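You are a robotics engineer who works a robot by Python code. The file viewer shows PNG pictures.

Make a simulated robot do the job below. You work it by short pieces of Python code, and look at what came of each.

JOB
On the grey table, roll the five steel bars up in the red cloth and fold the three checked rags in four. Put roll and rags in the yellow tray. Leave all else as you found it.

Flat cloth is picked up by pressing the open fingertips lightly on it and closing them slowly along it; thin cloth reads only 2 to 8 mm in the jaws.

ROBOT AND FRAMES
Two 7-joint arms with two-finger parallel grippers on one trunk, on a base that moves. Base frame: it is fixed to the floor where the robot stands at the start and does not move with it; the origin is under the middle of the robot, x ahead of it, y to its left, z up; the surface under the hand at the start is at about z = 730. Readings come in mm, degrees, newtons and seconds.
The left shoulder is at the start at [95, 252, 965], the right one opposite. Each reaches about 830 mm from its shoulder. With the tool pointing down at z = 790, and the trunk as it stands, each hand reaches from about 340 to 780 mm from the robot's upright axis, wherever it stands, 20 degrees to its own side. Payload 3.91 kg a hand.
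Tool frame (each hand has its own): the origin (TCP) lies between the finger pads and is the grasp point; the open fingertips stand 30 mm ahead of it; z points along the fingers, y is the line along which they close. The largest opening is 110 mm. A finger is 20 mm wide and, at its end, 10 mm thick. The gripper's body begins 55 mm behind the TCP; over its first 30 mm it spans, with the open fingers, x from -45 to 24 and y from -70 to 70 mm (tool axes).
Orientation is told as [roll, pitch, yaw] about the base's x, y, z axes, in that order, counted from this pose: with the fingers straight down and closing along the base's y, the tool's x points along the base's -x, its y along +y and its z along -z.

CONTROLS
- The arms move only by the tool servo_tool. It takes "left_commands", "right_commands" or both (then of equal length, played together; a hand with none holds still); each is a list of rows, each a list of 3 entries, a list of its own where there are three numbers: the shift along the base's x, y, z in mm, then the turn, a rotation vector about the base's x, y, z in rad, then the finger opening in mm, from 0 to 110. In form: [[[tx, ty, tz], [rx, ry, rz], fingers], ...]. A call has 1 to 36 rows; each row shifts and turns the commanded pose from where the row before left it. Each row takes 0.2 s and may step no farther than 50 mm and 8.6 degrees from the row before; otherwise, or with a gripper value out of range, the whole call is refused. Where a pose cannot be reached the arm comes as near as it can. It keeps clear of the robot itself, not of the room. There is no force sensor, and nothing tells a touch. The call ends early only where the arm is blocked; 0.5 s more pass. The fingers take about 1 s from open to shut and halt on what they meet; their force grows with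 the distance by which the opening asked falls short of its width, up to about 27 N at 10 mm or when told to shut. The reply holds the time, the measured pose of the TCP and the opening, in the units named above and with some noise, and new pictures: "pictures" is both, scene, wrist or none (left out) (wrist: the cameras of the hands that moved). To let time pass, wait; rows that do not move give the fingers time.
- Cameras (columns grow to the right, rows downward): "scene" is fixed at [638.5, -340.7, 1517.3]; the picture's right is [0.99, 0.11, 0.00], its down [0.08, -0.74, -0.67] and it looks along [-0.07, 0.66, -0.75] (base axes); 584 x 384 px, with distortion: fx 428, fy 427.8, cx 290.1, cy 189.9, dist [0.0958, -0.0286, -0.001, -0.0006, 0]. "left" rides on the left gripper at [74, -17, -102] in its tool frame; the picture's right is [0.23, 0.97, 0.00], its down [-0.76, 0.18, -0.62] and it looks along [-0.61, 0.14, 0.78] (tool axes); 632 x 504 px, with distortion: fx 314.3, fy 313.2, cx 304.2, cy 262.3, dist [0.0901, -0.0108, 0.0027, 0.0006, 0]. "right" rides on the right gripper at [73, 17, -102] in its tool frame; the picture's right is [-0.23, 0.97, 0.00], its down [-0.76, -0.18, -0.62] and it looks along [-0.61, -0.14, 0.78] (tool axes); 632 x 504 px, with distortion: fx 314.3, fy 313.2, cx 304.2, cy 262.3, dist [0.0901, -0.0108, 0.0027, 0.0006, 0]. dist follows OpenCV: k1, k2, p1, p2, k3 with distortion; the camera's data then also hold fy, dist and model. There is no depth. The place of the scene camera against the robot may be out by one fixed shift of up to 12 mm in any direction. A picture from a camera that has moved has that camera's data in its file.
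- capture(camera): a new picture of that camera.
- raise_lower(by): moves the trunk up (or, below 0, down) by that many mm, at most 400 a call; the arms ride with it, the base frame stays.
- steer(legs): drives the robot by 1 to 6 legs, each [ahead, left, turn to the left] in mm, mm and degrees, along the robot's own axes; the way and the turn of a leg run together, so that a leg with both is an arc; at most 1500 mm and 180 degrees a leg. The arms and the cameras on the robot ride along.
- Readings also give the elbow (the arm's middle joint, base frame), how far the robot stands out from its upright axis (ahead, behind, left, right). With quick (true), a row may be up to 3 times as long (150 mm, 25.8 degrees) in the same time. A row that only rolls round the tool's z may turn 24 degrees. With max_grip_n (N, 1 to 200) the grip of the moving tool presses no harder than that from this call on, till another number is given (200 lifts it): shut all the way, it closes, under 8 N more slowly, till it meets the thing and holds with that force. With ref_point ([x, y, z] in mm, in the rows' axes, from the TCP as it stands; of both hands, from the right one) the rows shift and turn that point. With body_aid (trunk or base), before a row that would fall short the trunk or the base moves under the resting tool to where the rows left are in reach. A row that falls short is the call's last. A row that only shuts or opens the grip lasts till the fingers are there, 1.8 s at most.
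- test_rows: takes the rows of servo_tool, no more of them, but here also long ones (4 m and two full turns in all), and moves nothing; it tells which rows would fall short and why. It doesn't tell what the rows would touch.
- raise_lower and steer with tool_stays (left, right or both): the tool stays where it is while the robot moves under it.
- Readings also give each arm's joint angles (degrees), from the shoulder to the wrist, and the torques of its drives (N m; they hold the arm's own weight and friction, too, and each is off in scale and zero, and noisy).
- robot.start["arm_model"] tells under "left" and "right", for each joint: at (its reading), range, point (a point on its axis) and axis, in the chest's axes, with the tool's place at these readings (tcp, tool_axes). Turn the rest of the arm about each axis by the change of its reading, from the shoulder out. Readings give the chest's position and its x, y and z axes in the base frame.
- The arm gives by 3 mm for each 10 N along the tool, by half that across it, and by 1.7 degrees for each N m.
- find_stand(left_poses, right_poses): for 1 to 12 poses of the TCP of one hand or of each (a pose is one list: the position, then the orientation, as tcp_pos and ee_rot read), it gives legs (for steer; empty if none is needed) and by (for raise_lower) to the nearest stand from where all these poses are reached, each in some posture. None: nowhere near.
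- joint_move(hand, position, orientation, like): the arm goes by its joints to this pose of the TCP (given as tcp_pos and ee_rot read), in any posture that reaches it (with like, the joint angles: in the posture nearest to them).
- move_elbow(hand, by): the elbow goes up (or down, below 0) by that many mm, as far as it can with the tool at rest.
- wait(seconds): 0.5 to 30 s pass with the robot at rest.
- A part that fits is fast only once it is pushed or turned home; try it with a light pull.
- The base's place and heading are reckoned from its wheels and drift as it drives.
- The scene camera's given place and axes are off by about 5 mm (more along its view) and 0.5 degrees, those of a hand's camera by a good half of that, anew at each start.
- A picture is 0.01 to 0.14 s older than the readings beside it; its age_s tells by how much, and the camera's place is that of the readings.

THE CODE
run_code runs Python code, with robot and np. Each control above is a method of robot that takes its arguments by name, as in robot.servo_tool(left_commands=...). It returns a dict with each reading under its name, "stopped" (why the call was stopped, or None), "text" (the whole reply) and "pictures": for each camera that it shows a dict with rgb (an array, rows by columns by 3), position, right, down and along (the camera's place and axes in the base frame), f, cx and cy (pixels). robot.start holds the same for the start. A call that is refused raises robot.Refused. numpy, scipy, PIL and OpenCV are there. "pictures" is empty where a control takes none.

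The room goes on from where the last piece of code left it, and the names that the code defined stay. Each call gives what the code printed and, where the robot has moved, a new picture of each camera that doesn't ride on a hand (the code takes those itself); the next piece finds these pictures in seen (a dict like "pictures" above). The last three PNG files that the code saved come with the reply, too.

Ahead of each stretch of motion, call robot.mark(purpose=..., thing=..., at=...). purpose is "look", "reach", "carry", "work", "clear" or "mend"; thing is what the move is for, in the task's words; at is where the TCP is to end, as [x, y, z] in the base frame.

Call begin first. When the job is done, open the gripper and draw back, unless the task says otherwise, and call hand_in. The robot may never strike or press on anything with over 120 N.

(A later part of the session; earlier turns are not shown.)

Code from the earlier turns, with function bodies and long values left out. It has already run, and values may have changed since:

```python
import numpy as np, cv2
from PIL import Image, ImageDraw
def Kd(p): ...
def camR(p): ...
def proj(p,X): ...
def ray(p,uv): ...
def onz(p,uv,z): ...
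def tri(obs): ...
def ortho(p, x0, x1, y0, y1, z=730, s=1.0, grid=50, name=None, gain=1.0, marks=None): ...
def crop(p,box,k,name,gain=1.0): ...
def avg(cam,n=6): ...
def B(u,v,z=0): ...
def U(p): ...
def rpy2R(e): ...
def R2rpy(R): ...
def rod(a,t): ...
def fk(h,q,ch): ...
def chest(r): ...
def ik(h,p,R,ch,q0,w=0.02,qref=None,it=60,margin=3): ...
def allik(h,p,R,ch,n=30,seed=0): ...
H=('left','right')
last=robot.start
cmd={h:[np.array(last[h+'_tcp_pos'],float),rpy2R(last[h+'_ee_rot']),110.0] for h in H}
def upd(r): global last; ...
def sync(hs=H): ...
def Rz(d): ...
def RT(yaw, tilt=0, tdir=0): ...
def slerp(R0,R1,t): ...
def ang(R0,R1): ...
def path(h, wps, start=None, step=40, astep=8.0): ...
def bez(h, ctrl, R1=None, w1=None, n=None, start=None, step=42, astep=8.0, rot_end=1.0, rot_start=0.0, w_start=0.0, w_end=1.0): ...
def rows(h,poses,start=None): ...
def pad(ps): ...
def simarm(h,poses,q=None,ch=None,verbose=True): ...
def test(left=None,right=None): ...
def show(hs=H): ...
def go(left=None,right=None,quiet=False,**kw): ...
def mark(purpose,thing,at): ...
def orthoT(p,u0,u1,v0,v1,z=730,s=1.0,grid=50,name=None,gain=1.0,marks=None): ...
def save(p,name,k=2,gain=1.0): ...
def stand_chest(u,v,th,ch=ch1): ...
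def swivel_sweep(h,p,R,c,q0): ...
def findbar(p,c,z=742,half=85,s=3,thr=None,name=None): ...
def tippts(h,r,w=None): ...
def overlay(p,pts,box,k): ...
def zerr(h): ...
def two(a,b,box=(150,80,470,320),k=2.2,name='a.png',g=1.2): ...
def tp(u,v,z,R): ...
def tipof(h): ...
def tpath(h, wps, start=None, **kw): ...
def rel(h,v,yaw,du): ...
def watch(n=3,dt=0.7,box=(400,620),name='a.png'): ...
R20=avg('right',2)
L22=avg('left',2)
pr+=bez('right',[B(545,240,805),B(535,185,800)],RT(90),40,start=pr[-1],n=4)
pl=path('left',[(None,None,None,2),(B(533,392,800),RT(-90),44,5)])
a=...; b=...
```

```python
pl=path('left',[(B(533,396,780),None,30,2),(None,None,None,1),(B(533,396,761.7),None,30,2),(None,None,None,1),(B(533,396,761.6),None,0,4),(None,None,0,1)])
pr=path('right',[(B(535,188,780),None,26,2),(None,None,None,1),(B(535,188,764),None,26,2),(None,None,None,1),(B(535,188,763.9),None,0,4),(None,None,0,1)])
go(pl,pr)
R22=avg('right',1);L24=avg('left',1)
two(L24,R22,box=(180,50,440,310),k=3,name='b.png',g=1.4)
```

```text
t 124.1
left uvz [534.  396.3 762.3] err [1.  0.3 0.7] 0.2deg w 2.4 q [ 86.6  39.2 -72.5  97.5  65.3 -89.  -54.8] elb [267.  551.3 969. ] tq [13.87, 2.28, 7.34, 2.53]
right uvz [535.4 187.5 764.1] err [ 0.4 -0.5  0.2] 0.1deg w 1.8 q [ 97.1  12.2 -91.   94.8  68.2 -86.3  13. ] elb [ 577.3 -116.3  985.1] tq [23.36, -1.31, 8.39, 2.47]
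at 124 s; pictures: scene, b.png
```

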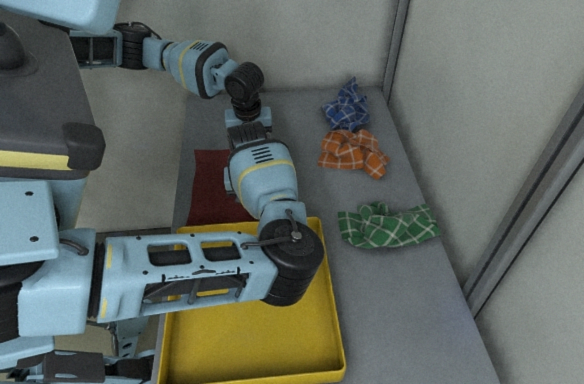

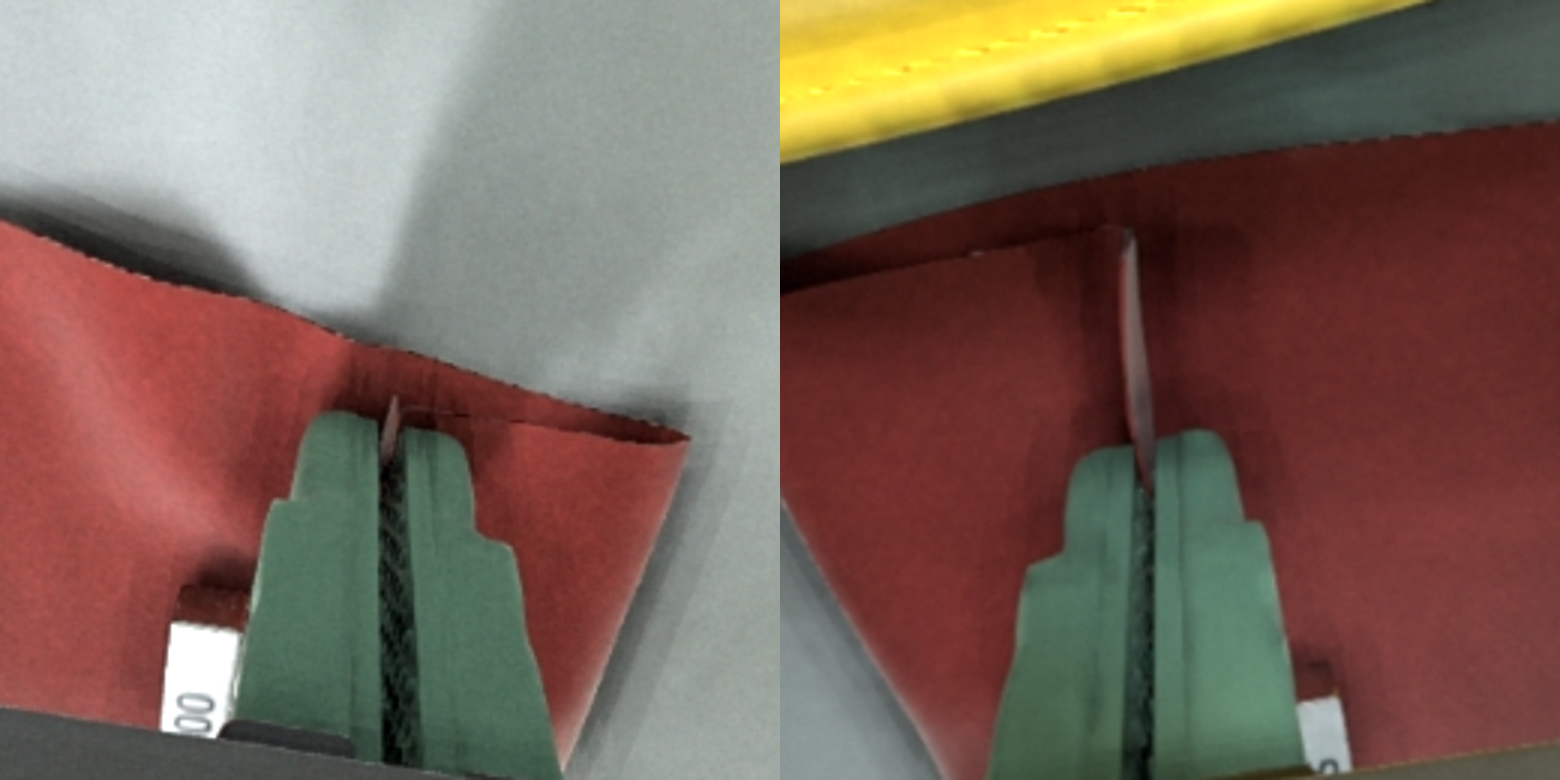

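```python
pl=tpath('left',[(534,398,746,RT(-90,3,0),0,1),(535,400,758,RT(-90,10,0),0,1),(534,401,766,RT(-90,17,0),0,1)])
pr=tpath('right',[(537,186,748,RT(90,3,0),0,1),(541,184,760,RT(90,10,0),0,1),(542,183,767,RT(90,17,0),0,1)])
go(pl,pr)
R22=avg('right',1);L24=avg('left',1)
two(L24,R22,box=(160,50,460,330),k=2.6,name='b.png',g=1.4)
```

```text
t 125.2
left uvz [525.8 401.4 794.7] err [0.6 0.4 0. ] 0.2deg w 2.4 q [ 84.3  48.9 -70.9 113.3  55.2 -78.5 -48. ] elb [219.  581.6 981.2] tq [13.37, 2.83, 8.56, 2.31]
right uvz [533.3 182.7 796.3] err [ 0.1 -0.3  0.6] 0.3deg w 1.8 q [101.7  11.  -95.6 105.5  55.6 -93.3  25.5] elb [ 583.4 -107.2 1007.9] tq [22.94, -0.66, 8.93, 1.0]
at 125 s; pictures: scene, b.png
```

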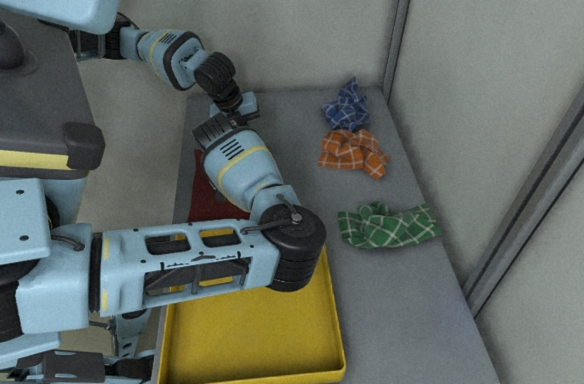

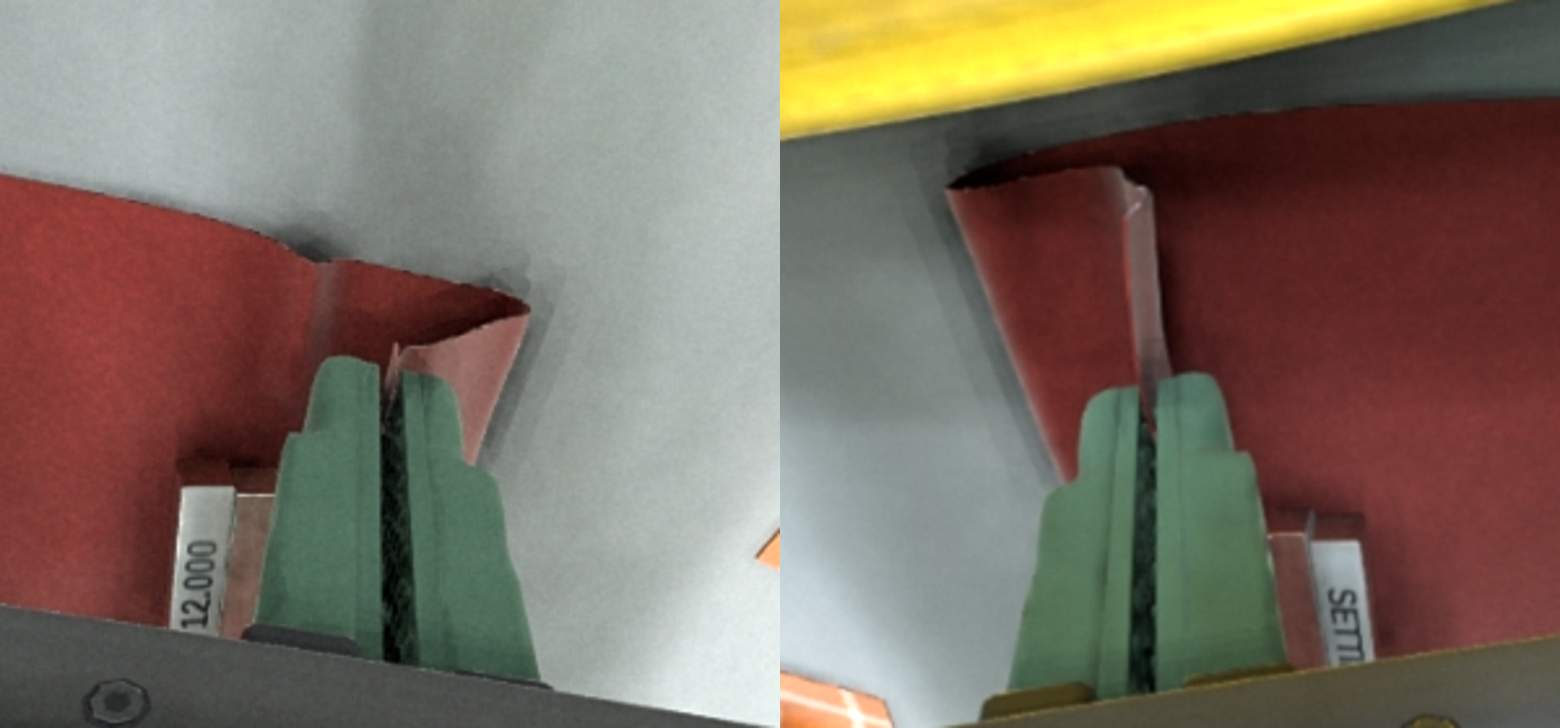

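```python
pl=tpath('left',[(526,401,763,RT(-90,24,0),0,1),(518,401,757,RT(-90,30,0),0,1),(513,400,750,RT(-90,33,0),0,1)])
pr=tpath('right',[(532,183,764,RT(90,24,0),0,1),(523,183,757,RT(90,30,0),0,1),(517,184,750,RT(90,33,0),0,1)])
if test(pl,pr):
    go(pl,pr)
    R23=avg('right',1);L25=avg('left',1)
    two(L25,R23,box=(160,50,460,330),k=2.6,name='b.png',g=1.4)
    a=orthoT(R23,440,640,120,300,z=741,s=3.5,grid=20,gain=1.5);b=orthoT(L25,440,640,270,450,z=741,s=3.5,grid=20,gain=1.3); Image.fromarray(np.hstack([a,b])).save('c.png')
```

```text
sim left q end [ 73.6  57.6 -71.7 124.2  33.8 -63.3 -38.5] elbow end [157.3 595.4 972.6] max v 595 min z 973 err 0.0
 sim right q end [ 100.3    3.4 -105.8  108.6   41.1 -101.8   38.5] elbow end [566.  -67.  995.6] max v -67 min z 996 err 0.0
 test 3 rows: every row is in reach
t 126.4
left uvz [497.3 400.6 775.1] err [ 0.6  0.6 -0.1] 0.2deg w 2.4 q [ 73.3  57.5 -71.3 124.2  33.5 -63.5 -38.7] elb [157.5 594.7 971. ] tq [9.97, 4.16, 7.23, 3.21]
right uvz [501.  183.4 775.3] err [ 0.3 -0.6  0.1] 0.2deg w 1.8 q [ 100.     3.7 -105.5  108.8   40.7 -101.9   38.2] elb [566.3 -69.4 994.1] tq [20.14, -1.56, 8.28, 1.78]
at 126 s; pictures: scene, b.png, c.png
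```

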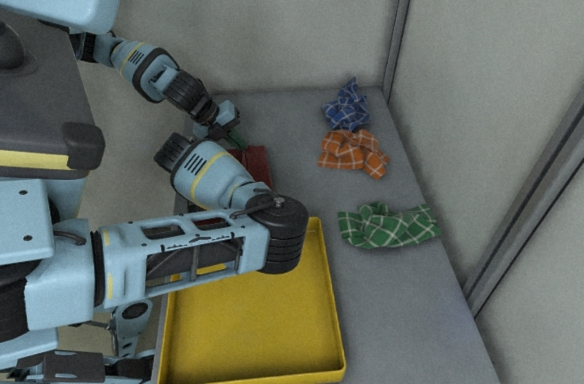

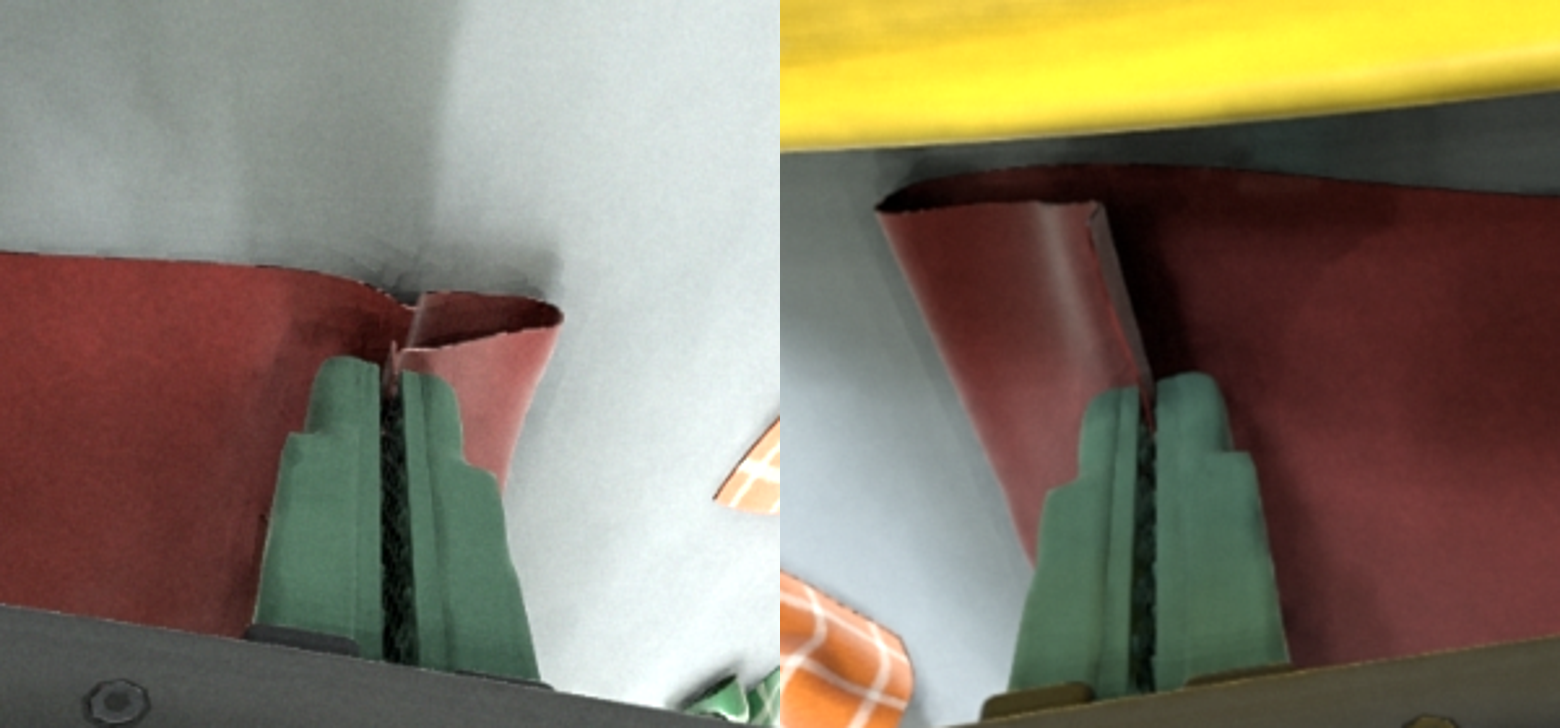

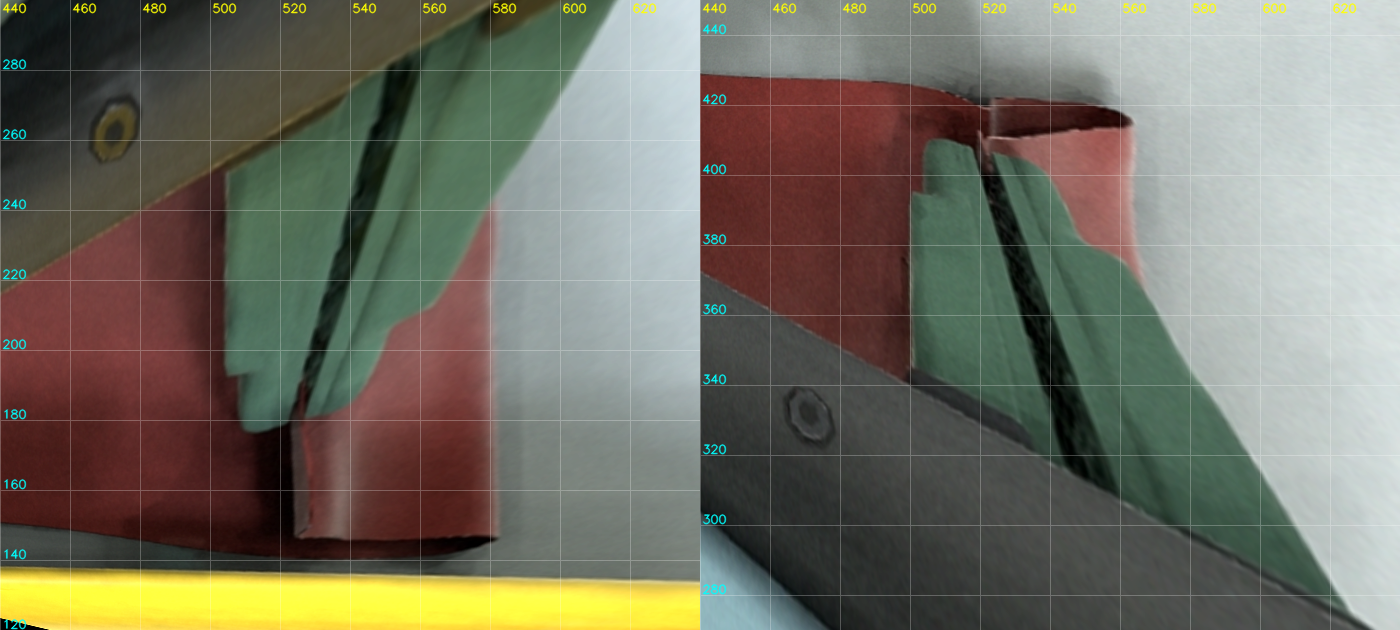

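```python
pl=tpath('left',[(511,400,746,RT(-90,33,0),0,1),(511,400,747,RT(-90,33,0),18,1),(492,398,748,RT(-90,28,0),20,2)])
pr=tpath('right',[(508,184,745,RT(90,33,0),0,1),(508,184,746,RT(90,33,0),18,1),(489,186,747,RT(90,28,0),20,2)])
pl+=bez('left',[tp(465,385,775,RT(-90,10,0)),B(420,368,815)],RT(-90),26,start=pl[-1],n=5)
pr+=bez('right',[tp(465,190,775,RT(90,10,0)),B(423,195,815)],RT(90),26,start=pr[-1],n=5)
if test(pl,pr):
    mark('reach','near edge of the red cloth',pl[-1][0]); go(pl,pr)
    R24=avg('right',1);L26=avg('left',1)
    two(L26,R24,box=(0,0,632,350),k=1.25,name='a.png',g=1.3)
    a=orthoT(R24,340,640,120,330,z=735,s=3,grid=20,gain=1.6);b=orthoT(L26,340,640,240,450,z=735,s=3,grid=20,gain=1.2); Image.fromarray(np.vstack([b,a])).save('c.png')
```

```text
sim left q end [ 84.5  51.9 -71.1 127.1  68.1 -95.  -38.7] elbow end [206.3 590.1 989.3] max v 598 min z 971 err 0.0
 sim right q end [ 94.8   5.3 -87.7 109.9  67.1 -98.   31.9] elbow end [561.4 -79.1 974.1] max v -64 min z 974 err 0.0
 test 9 rows: every row is in reach
t 128.9
left uvz [420.6 369.1 815.5] err [0.6 1.1 0.5] 0.3deg w 28.5 q [ 85.1  52.2 -71.3 127.2  68.5 -94.6 -38.8] elb [205.8 591.3 990.9] tq [10.64, 3.3, 7.62, 2.51]
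right uvz [423.4 194.9 815.5] err [ 0.4 -0.1  0.5] 0.2deg w 26.4 q [ 94.9   5.4 -87.5 110.1  67.3 -97.9  31.8] elb [562.  -79.6 974. ] tq [20.75, -2.99, 8.02, 2.53]
at 129 s; pictures: scene, a.png, c.png
```

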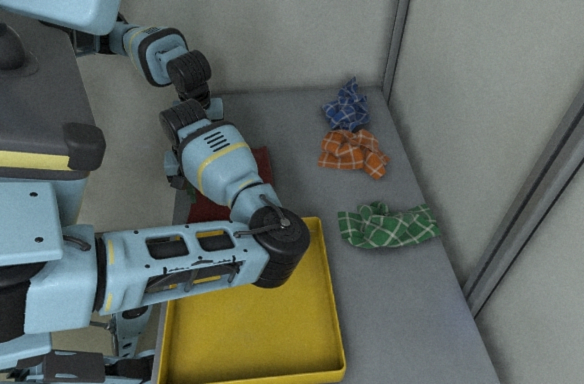

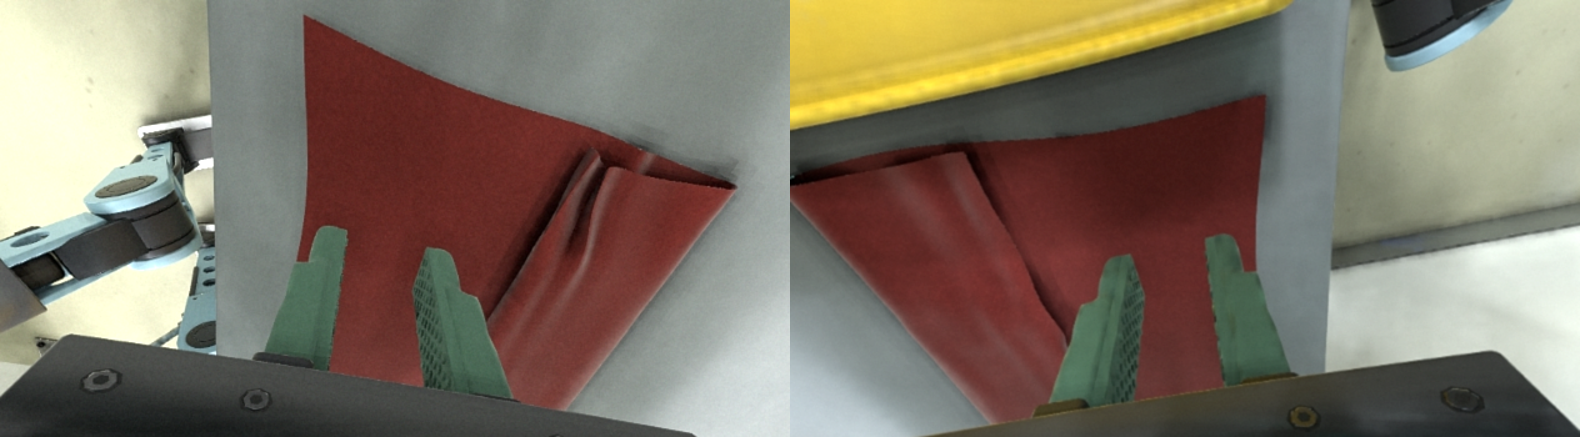

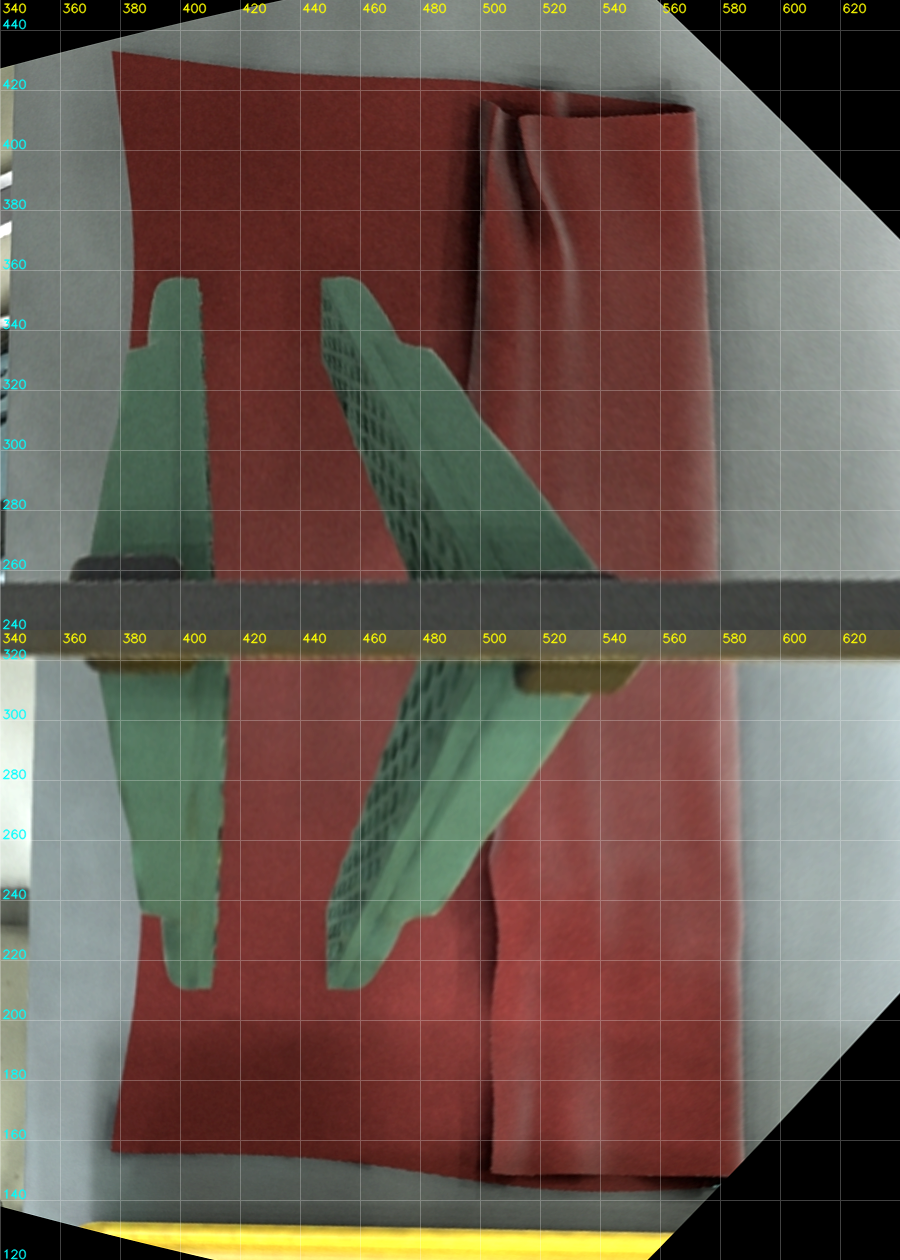

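```python
pl=path('left',[(B(398.5,388,780),None,24,2),(None,None,None,1),(B(398.5,388,760),None,24,2)])
pr=path('right',[(B(399,198,780),None,24,2),(None,None,None,1),(B(399,198,759.5),None,24,2)])
q,E,err=simarm('left',pl)
if E[:,1].max()<603 and test(pl,pr):
    go(pl,pr)
    def press(hs,want=1.2,n=3):
        for k in range(n):
            mv={h:path(h,[(cmd[h][0]-[0,0,min(2.0,max(0.8,want+0.6-zerr(h)))],None,None,1)]) for h in hs if zerr(h)<want-0.2}
            if not mv: break
            go(**mv)
    press(H)
    R25=avg('right',1);L27=avg('left',1)
    two(L27,R25,box=(160,50,460,330),k=2.6,name='b.png',g=1.4)
```

```text
sim left q end [ 78.7  56.4 -74.7 125.8  61.4 -87.1 -42.4] elbow end [172.9 596.4 980. ] max v 599 min z 980 err 0.0
 sim left q end [ 78.7  56.4 -74.7 125.8  61.4 -87.1 -42.4] elbow end [172.9 596.4 980. ] max v 599 min z 980 err 0.0
 sim right q end [ 90.    3.6 -93.5 107.2  60.7 -93.6  33. ] elbow end [544.8 -74.  944.9] max v -71 min z 945 err 0.0
 test 5 rows: every row is in reach
t 130.9
left uvz [399.  389.2 760.5] err [0.5 1.2 0.5] 0.3deg w 23.4 q [ 78.2  56.6 -74.3 125.5  61.4 -86.7 -42.9] elb [171.1 596.1 981. ] tq [9.71, 3.55, 6.56, 2.38]
right uvz [399.9 197.8 759.5] err [ 0.9 -0.2  0. ] 0.3deg w 24.3 q [ 90.3   3.5 -93.9 106.8  61.2 -93.2  32.8] elb [545.2 -73.1 948.1] tq [18.5, -3.7, 8.07, 3.36]
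t 131.4
left uvz [399.  389.2 760.5] err [0.5 1.2 1.8] 0.3deg w 23.7 q [ 78.2  56.6 -74.3 125.5  61.4 -86.7 -42.9] elb [171.1 596.1 981. ] tq [9.09, 3.17, 5.81, 2.15]
right uvz [399.9 197.7 759. ] err [ 0.9 -0.3  1.3] 0.3deg w 24.3 q [ 90.2   3.5 -93.9 106.7  61.1 -93.2  32.8] elb [545.  -74.2 948. ] tq [17.27, -3.55, 6.7, 2.43]
at 131 s; pictures: scene, b.png
```

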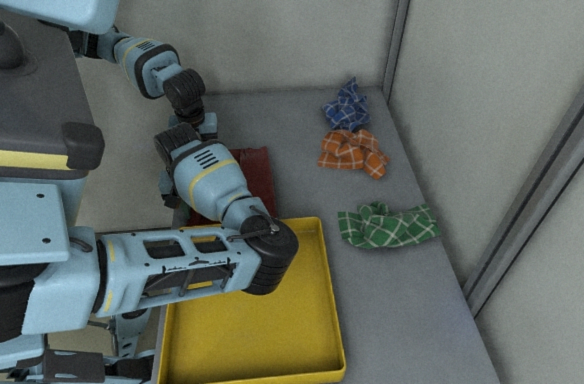

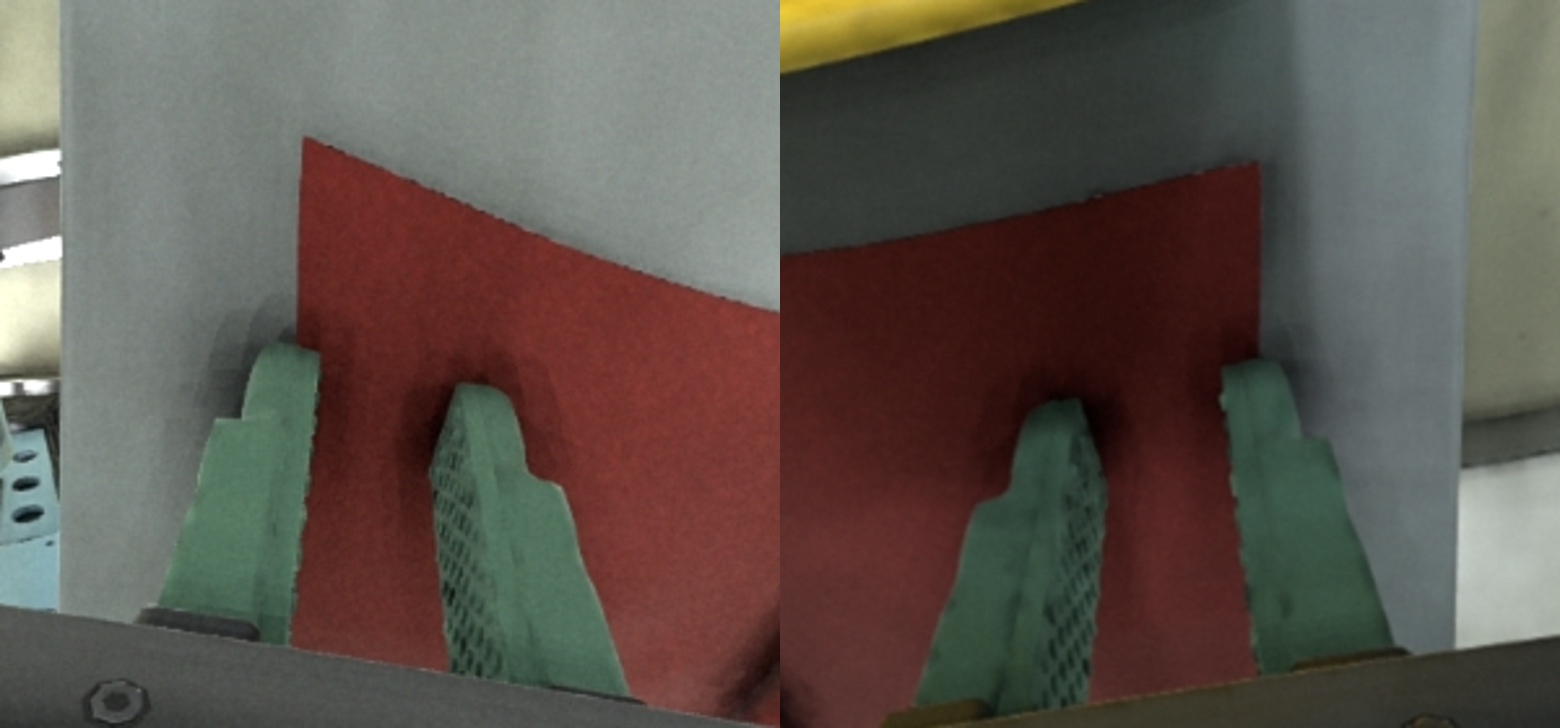

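```python
def pinchrows(h,d,w0,n=4):
    p=cmd[h][0]; d=np.array(d,float); out=[(p+d/(n+1),cmd[h][1],w0)]
    for i in range(1,n+1): out.append((p+d*(i+1)/(n+1),cmd[h][1],w0*(1-i/n)))
    out.append((p+d,cmd[h][1],0)); return out
go(pinchrows('left',B(13,0,0),24),pinchrows('right',B(13,0,0),24))
R26=avg('right',1);L28=avg('left',1)
two(L28,R26,box=(100,50,530,330),k=1.8,name='b.png',g=1.4)
```

```text
t 132.7
left uvz [412.  388.4 760.3] err [0.5 0.4 1.6] 0.3deg w 1.8 q [ 79.1  54.5 -74.2 123.1  61.7 -87.7 -43.6] elb [182.5 592.  976.9] tq [9.89, 3.39, 5.9, 1.9]
right uvz [411.6 197.2 759.3] err [-0.4 -0.8  1.6] 0.5deg w 1.8 q [ 90.6   4.5 -93.4 105.8  61.6 -92.7  30.7] elb [548.2 -79.  950.1] tq [18.81, -2.1, 8.02, 2.87]
at 133 s; pictures: scene, b.png
```

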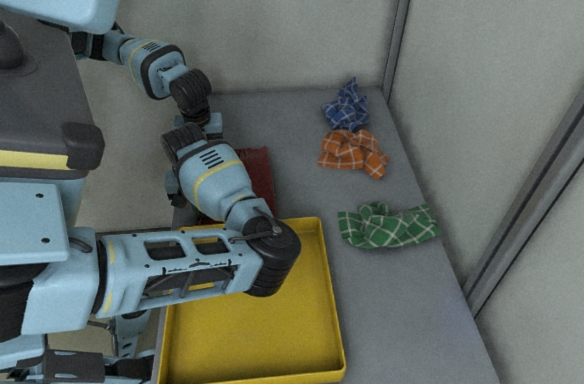

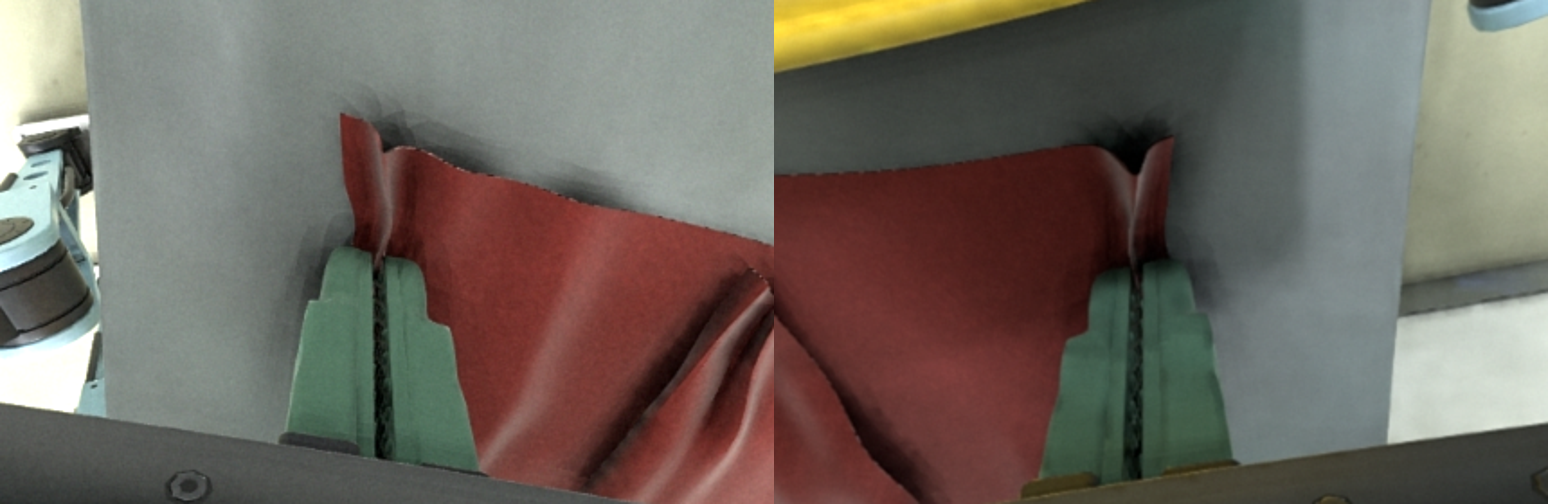

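```python
arc=[(418,745,0),(432,768,2),(455,790,6),(485,804,10),(517,805,14),(545,794,18),(567,776,22),(579,760,24)]
pl=tpath('left',[(u,389,z,RT(-90,t,180),0,1) for u,z,t in arc])
pr=tpath('right',[(u+8*(i+1)/len(arc),196,z,RT(90,t,180),0,1) for i,(u,z,t) in enumerate(arc)])
if test(pl,pr):
    mark('work','red cloth',pl[-1][0]); go(pl,pr)
    R27=avg('right',1);L29=avg('left',1)
    two(L29,R27,box=(100,50,530,330),k=1.8,name='b.png',g=1.4)
    a=orthoT(R27,460,660,120,300,z=741,s=3.5,grid=20,gain=1.5);b=orthoT(L29,460,660,270,450,z=741,s=3.5,grid=20,gain=1.3); Image.fromarray(np.hstack([a,b])).save('c.png')
    S=avg('scene',3); crop(S,(180,110,340,250),6,'a.png',1.5)
```

```text
sim left q end [  97.9   17.1  -76.6   57.3   77.5 -107.5  -69.8] elbow end [371.4 463.3 999.2] max v 593 min z 982 err 0.1
 sim right q end [ 95.5   7.8 -77.4  65.2  88.3 -94.5 -14.8] elbow end [569.3 -92.6 983.3] max v -82 min z 958 err 0.0
 test 8 rows: every row is in reach
t 135.1
left uvz [592.9 389.4 788.3] err [1.7 0.4 0.9] 0.1deg w 1.8 q [ 101.2   17.5  -83.    57.1   83.  -104.6  -69.3] elb [ 376.  467. 1012.] tq [18.54, -0.15, 6.47, 1.42]
right uvz [599.8 195.2 787.9] err [ 0.6 -0.8  0.5] 0.1deg w 1.8 q [ 95.4   8.  -76.9  65.6  88.  -94.9 -14.5] elb [569.7 -93.6 982.2] tq [26.99, -1.31, 7.35, 3.16]
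at 135 s; pictures: scene, b.png, c.png, a.png
```

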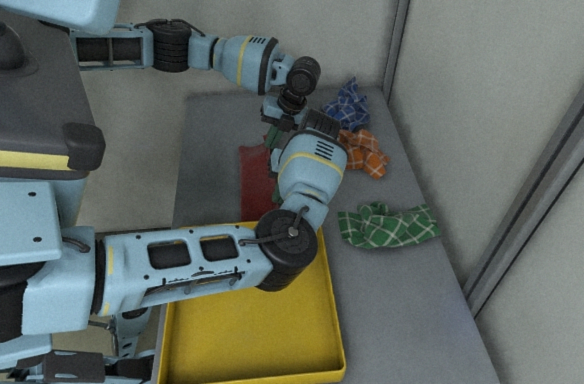

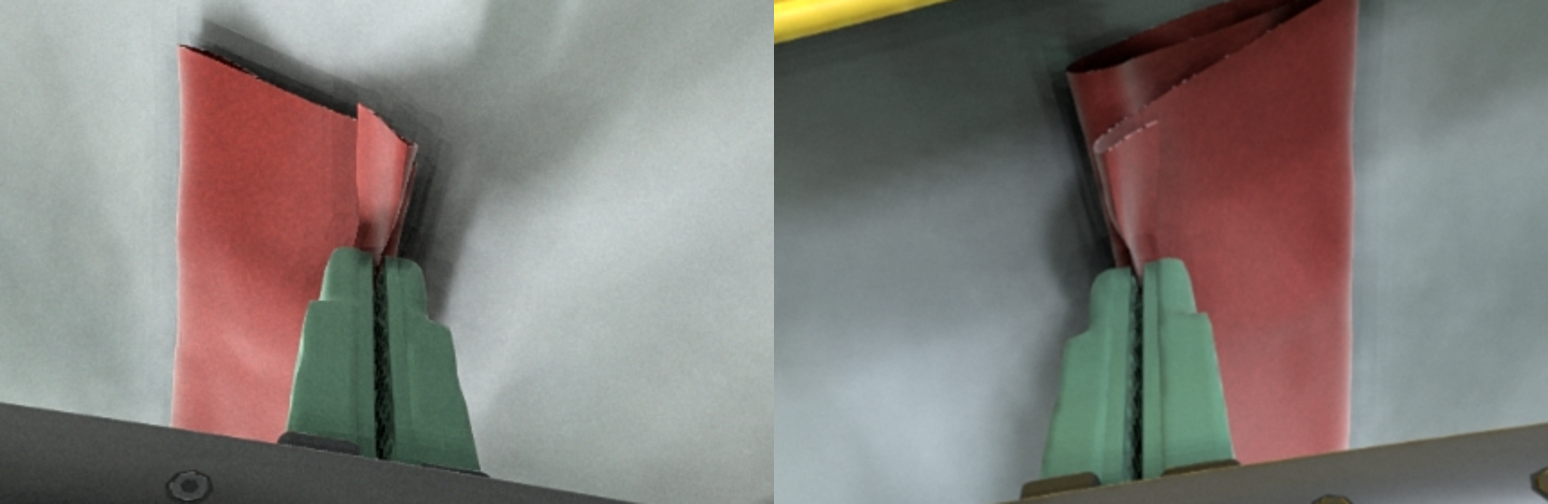

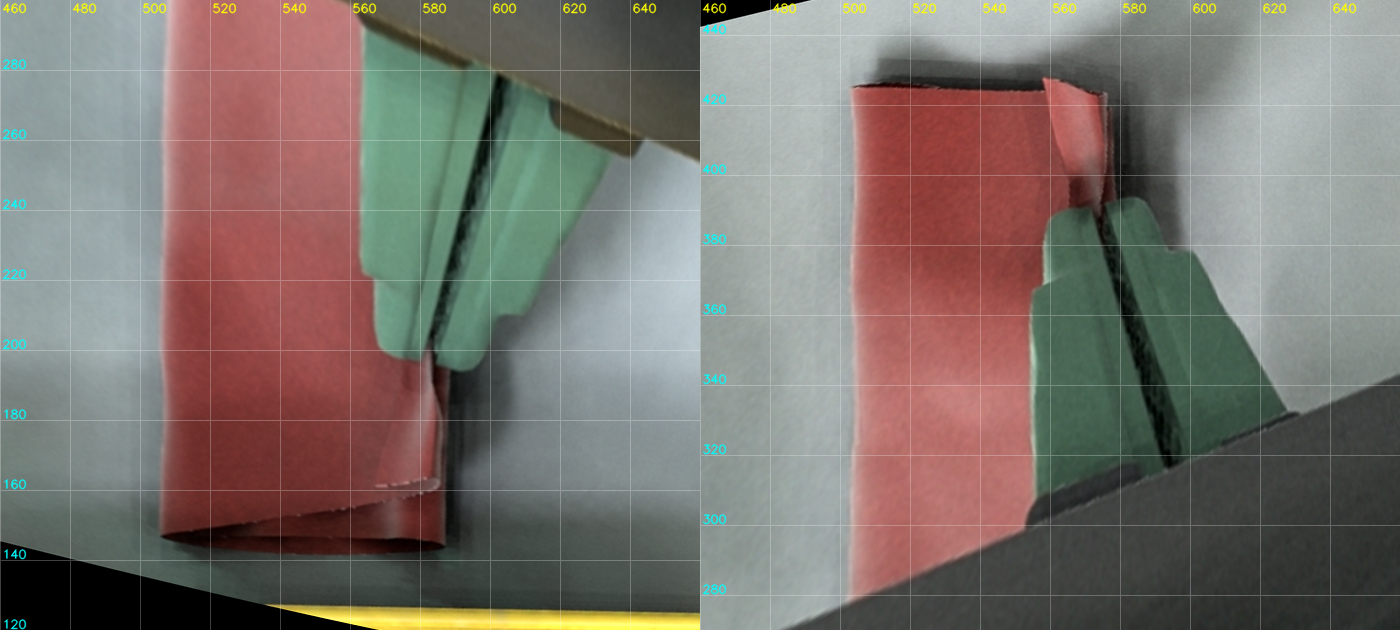

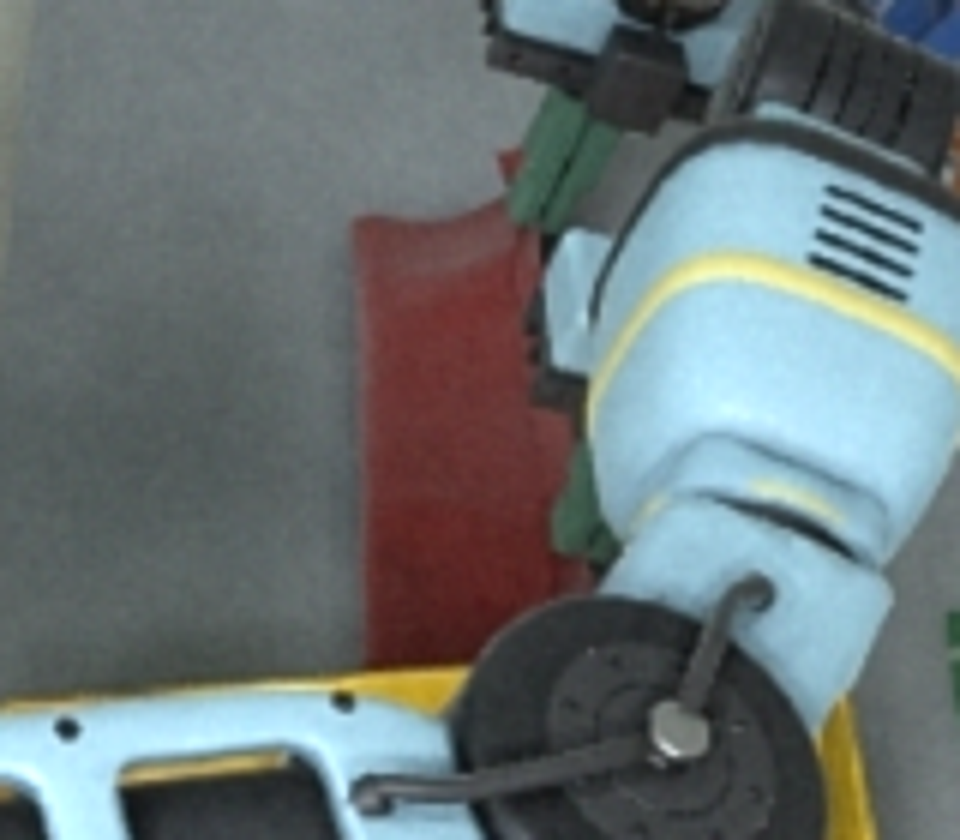

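```python
arc=[(587,752,19),(593,744,12),(597,737,5),(599,733,0)]
pl=tpath('left',[(u,389,z,RT(-90,t,180),0,1) for u,z,t in arc])
pr=tpath('right',[(u+10,195,z-0.5,RT(90,t,180),0,1) for i,(u,z,t) in enumerate(arc)])
go(pl,pr)
R28=avg('right',1);L30=avg('left',1)
a=orthoT(R28,460,660,120,300,z=738,s=3.5,grid=20,gain=1.5);b=orthoT(L30,460,660,270,450,z=738,s=3.5,grid=20,gain=1.3); Image.fromarray(np.hstack([a,b])).save('c.png')
pl=tpath('left',[(606,389,733,RT(-90),14,1),(640,389,733,RT(-90),16,4),(645,389,775,RT(-90),16,2)])
pr=tpath('right',[(616,195,732.3,RT(90),14,1),(650,195,732.3,RT(90),16,4),(655,195,775,RT(90),16,2)])
go(pl,pr)
R29=avg('right',1);L31=avg('left',1)
a=orthoT(R29,460,660,120,300,z=738,s=3.5,grid=20,gain=1.5);b=orthoT(L31,460,660,270,450,z=738,s=3.5,grid=20,gain=1.3); Image.fromarray(np.hstack([a,b])).save('a.png')
two(L31,R29,box=(0,0,632,350),k=1.25,name='b.png',g=1.3)
```

```text
t 136.5
left uvz [600.2 389.2 763.7] err [1.2 0.2 0.7] 0.2deg w 1.8 q [ 95.9  29.8 -80.8  80.6  70.7 -84.1 -59.5] elb [323.4 521.2 995.1] tq [16.76, 1.61, 7.68, 1.74]
right uvz [609.7 195.1 763.4] err [0.7 0.1 0.9] 0.3deg w 1.8 q [ 96.8  11.2 -86.2  80.6  68.6 -85.6  -1.2] elb [ 575.4 -111.1  985.9] tq [24.62, -0.68, 7.97, 1.69]
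t 138.3
left uvz [646.6 390.6 805.5] err [1.6 1.6 0.5] 0.1deg w 14.7 q [101.5  23.4 -79.9  69.3  73.9 -87.  -64.7] elb [ 357.   496.2 1019. ] tq [18.45, -0.63, 7.65, 1.48]
right uvz [655.8 195.  805.5] err [0.8 0.  0.5] 0.2deg w 14.7 q [101.   10.5 -82.5  73.7  72.  -89.1  -8.5] elb [ 582.7 -104.3 1011. ] tq [27.0, -1.51, 8.02, 2.08]
at 138 s; pictures: scene, c.png, a.png, b.png
```

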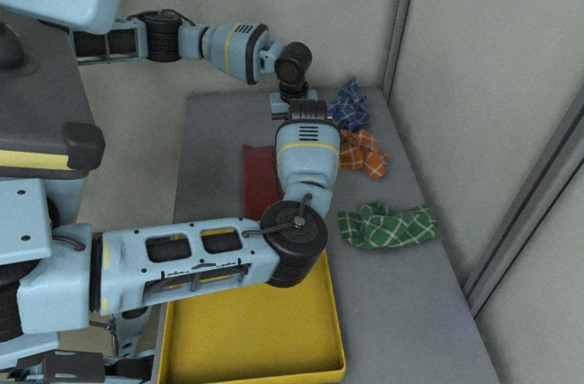

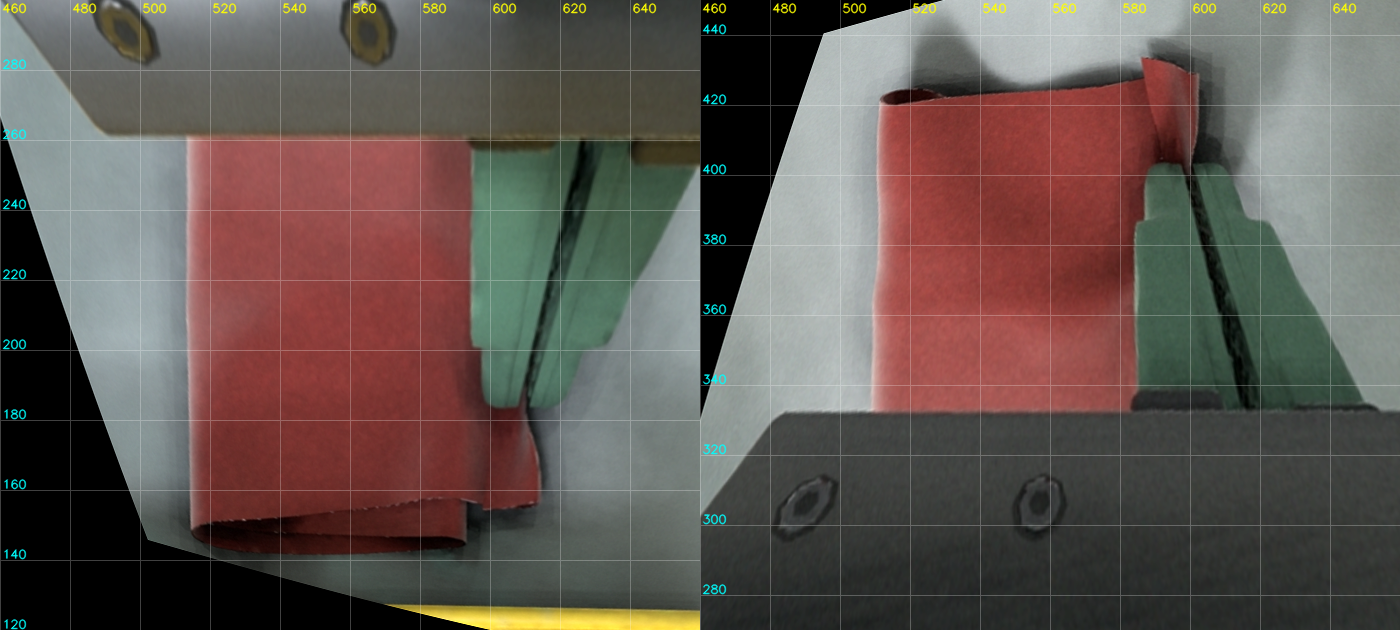

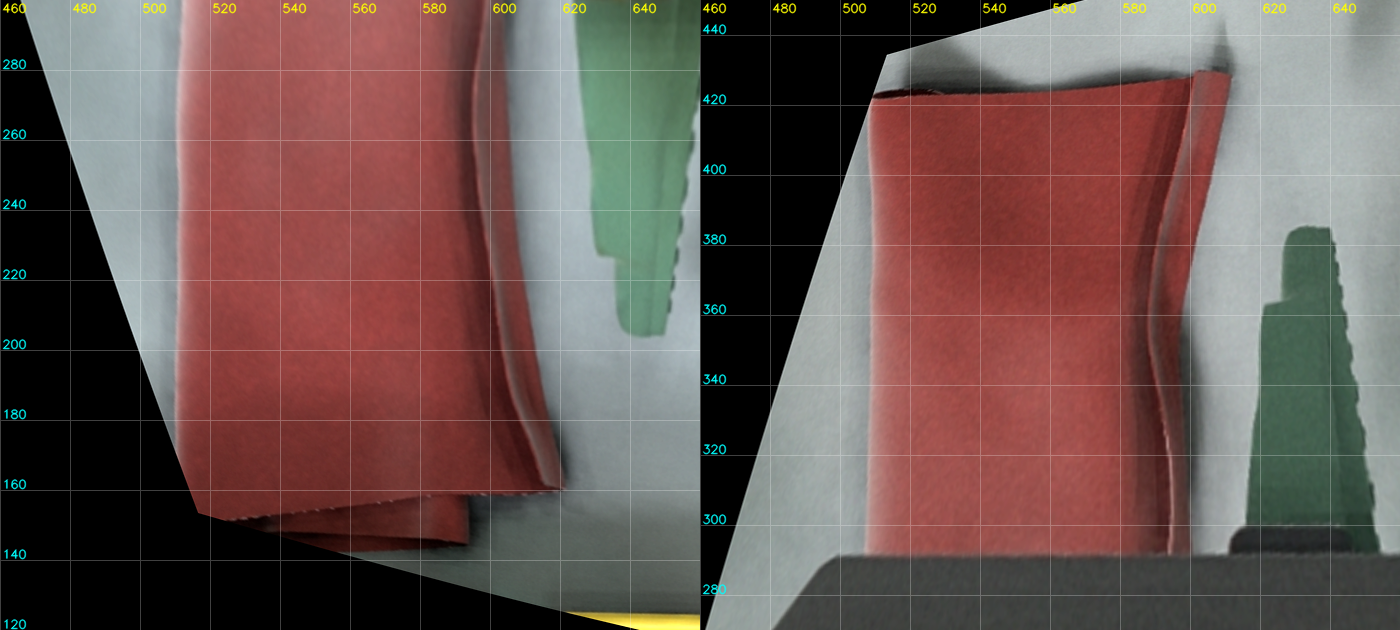

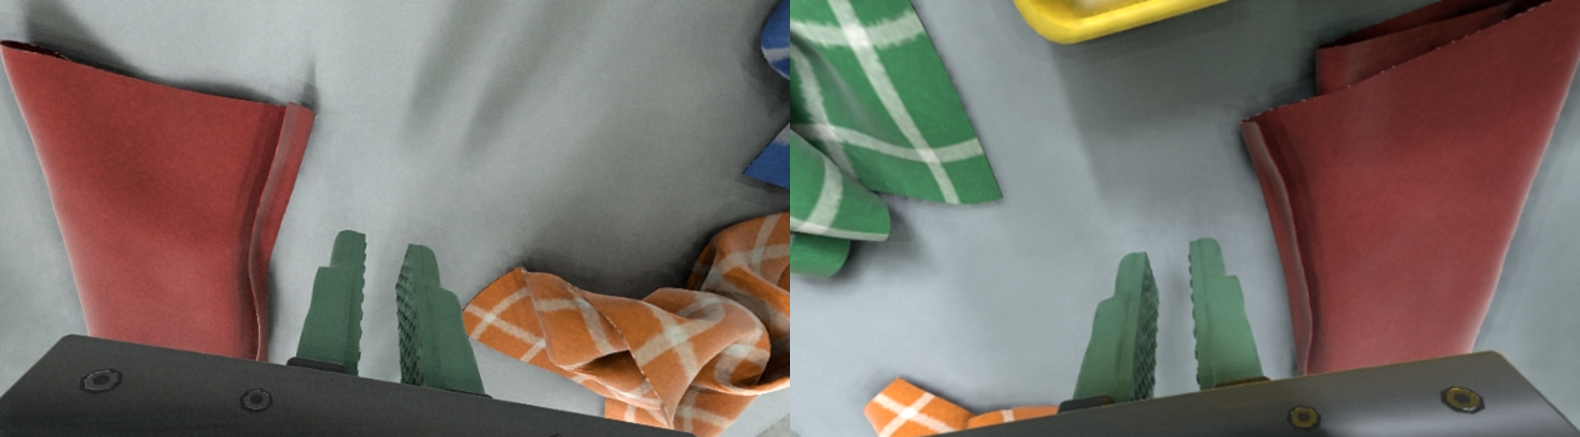

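```python
pl=bez('left',[B(650,420,850),B(670,470,900)],RT(-70),50,n=6)
pr=bez('right',[B(620,230,815),B(553,298,805)],RT(90),92,n=6)
if test(pl,pr):
    mark('reach','roll',B(553,298,762)); go(pl,pr)
    R30=avg('right',2);L32=avg('left',2)
    a=orthoT(R30,460,660,200,420,z=738,s=3.5,grid=20,gain=1.5);b=orthoT(L32,460,660,220,440,z=738,s=3.5,grid=20,gain=1.3); Image.fromarray(np.hstack([a,b])).save('a.png')
    two(L32,R30,box=(0,0,632,350),k=1.25,name='b.png',g=1.3)
```

```text
sim left q end [110.5  24.3 -75.5  57.   77.5 -94.8 -58.2] elbow end [ 363.9  503.9 1070.7] max v 507 min z 1027 err 0.0
 sim right q end [100.   -7.  -84.5  67.6  69.6 -89.8   3.2] elbow end [ 542.2  -10.2 1006.4] max v -10 min z 1006 err 0.0
 test 6 rows: every row is in reach
t 139.9
left uvz [670.8 470.7 901.1] err [0.8 0.7 1.1] 0.2deg w 50.1 q [110.   24.  -74.2  56.5  76.6 -95.3 -58.6] elb [ 364.7  502.6 1069.1] tq [20.13, -0.09, 6.91, 1.56]
right uvz [552.9 298.2 805.7] err [-0.1  0.2  0.7] 0.3deg w 92.1 q [ 99.9  -7.2 -84.3  67.3  69.4 -90.3   3. ] elb [ 541.6   -9.5 1006.1] tq [23.99, -3.32, 7.47, 2.08]
at 140 s; pictures: scene, a.png, b.png
```

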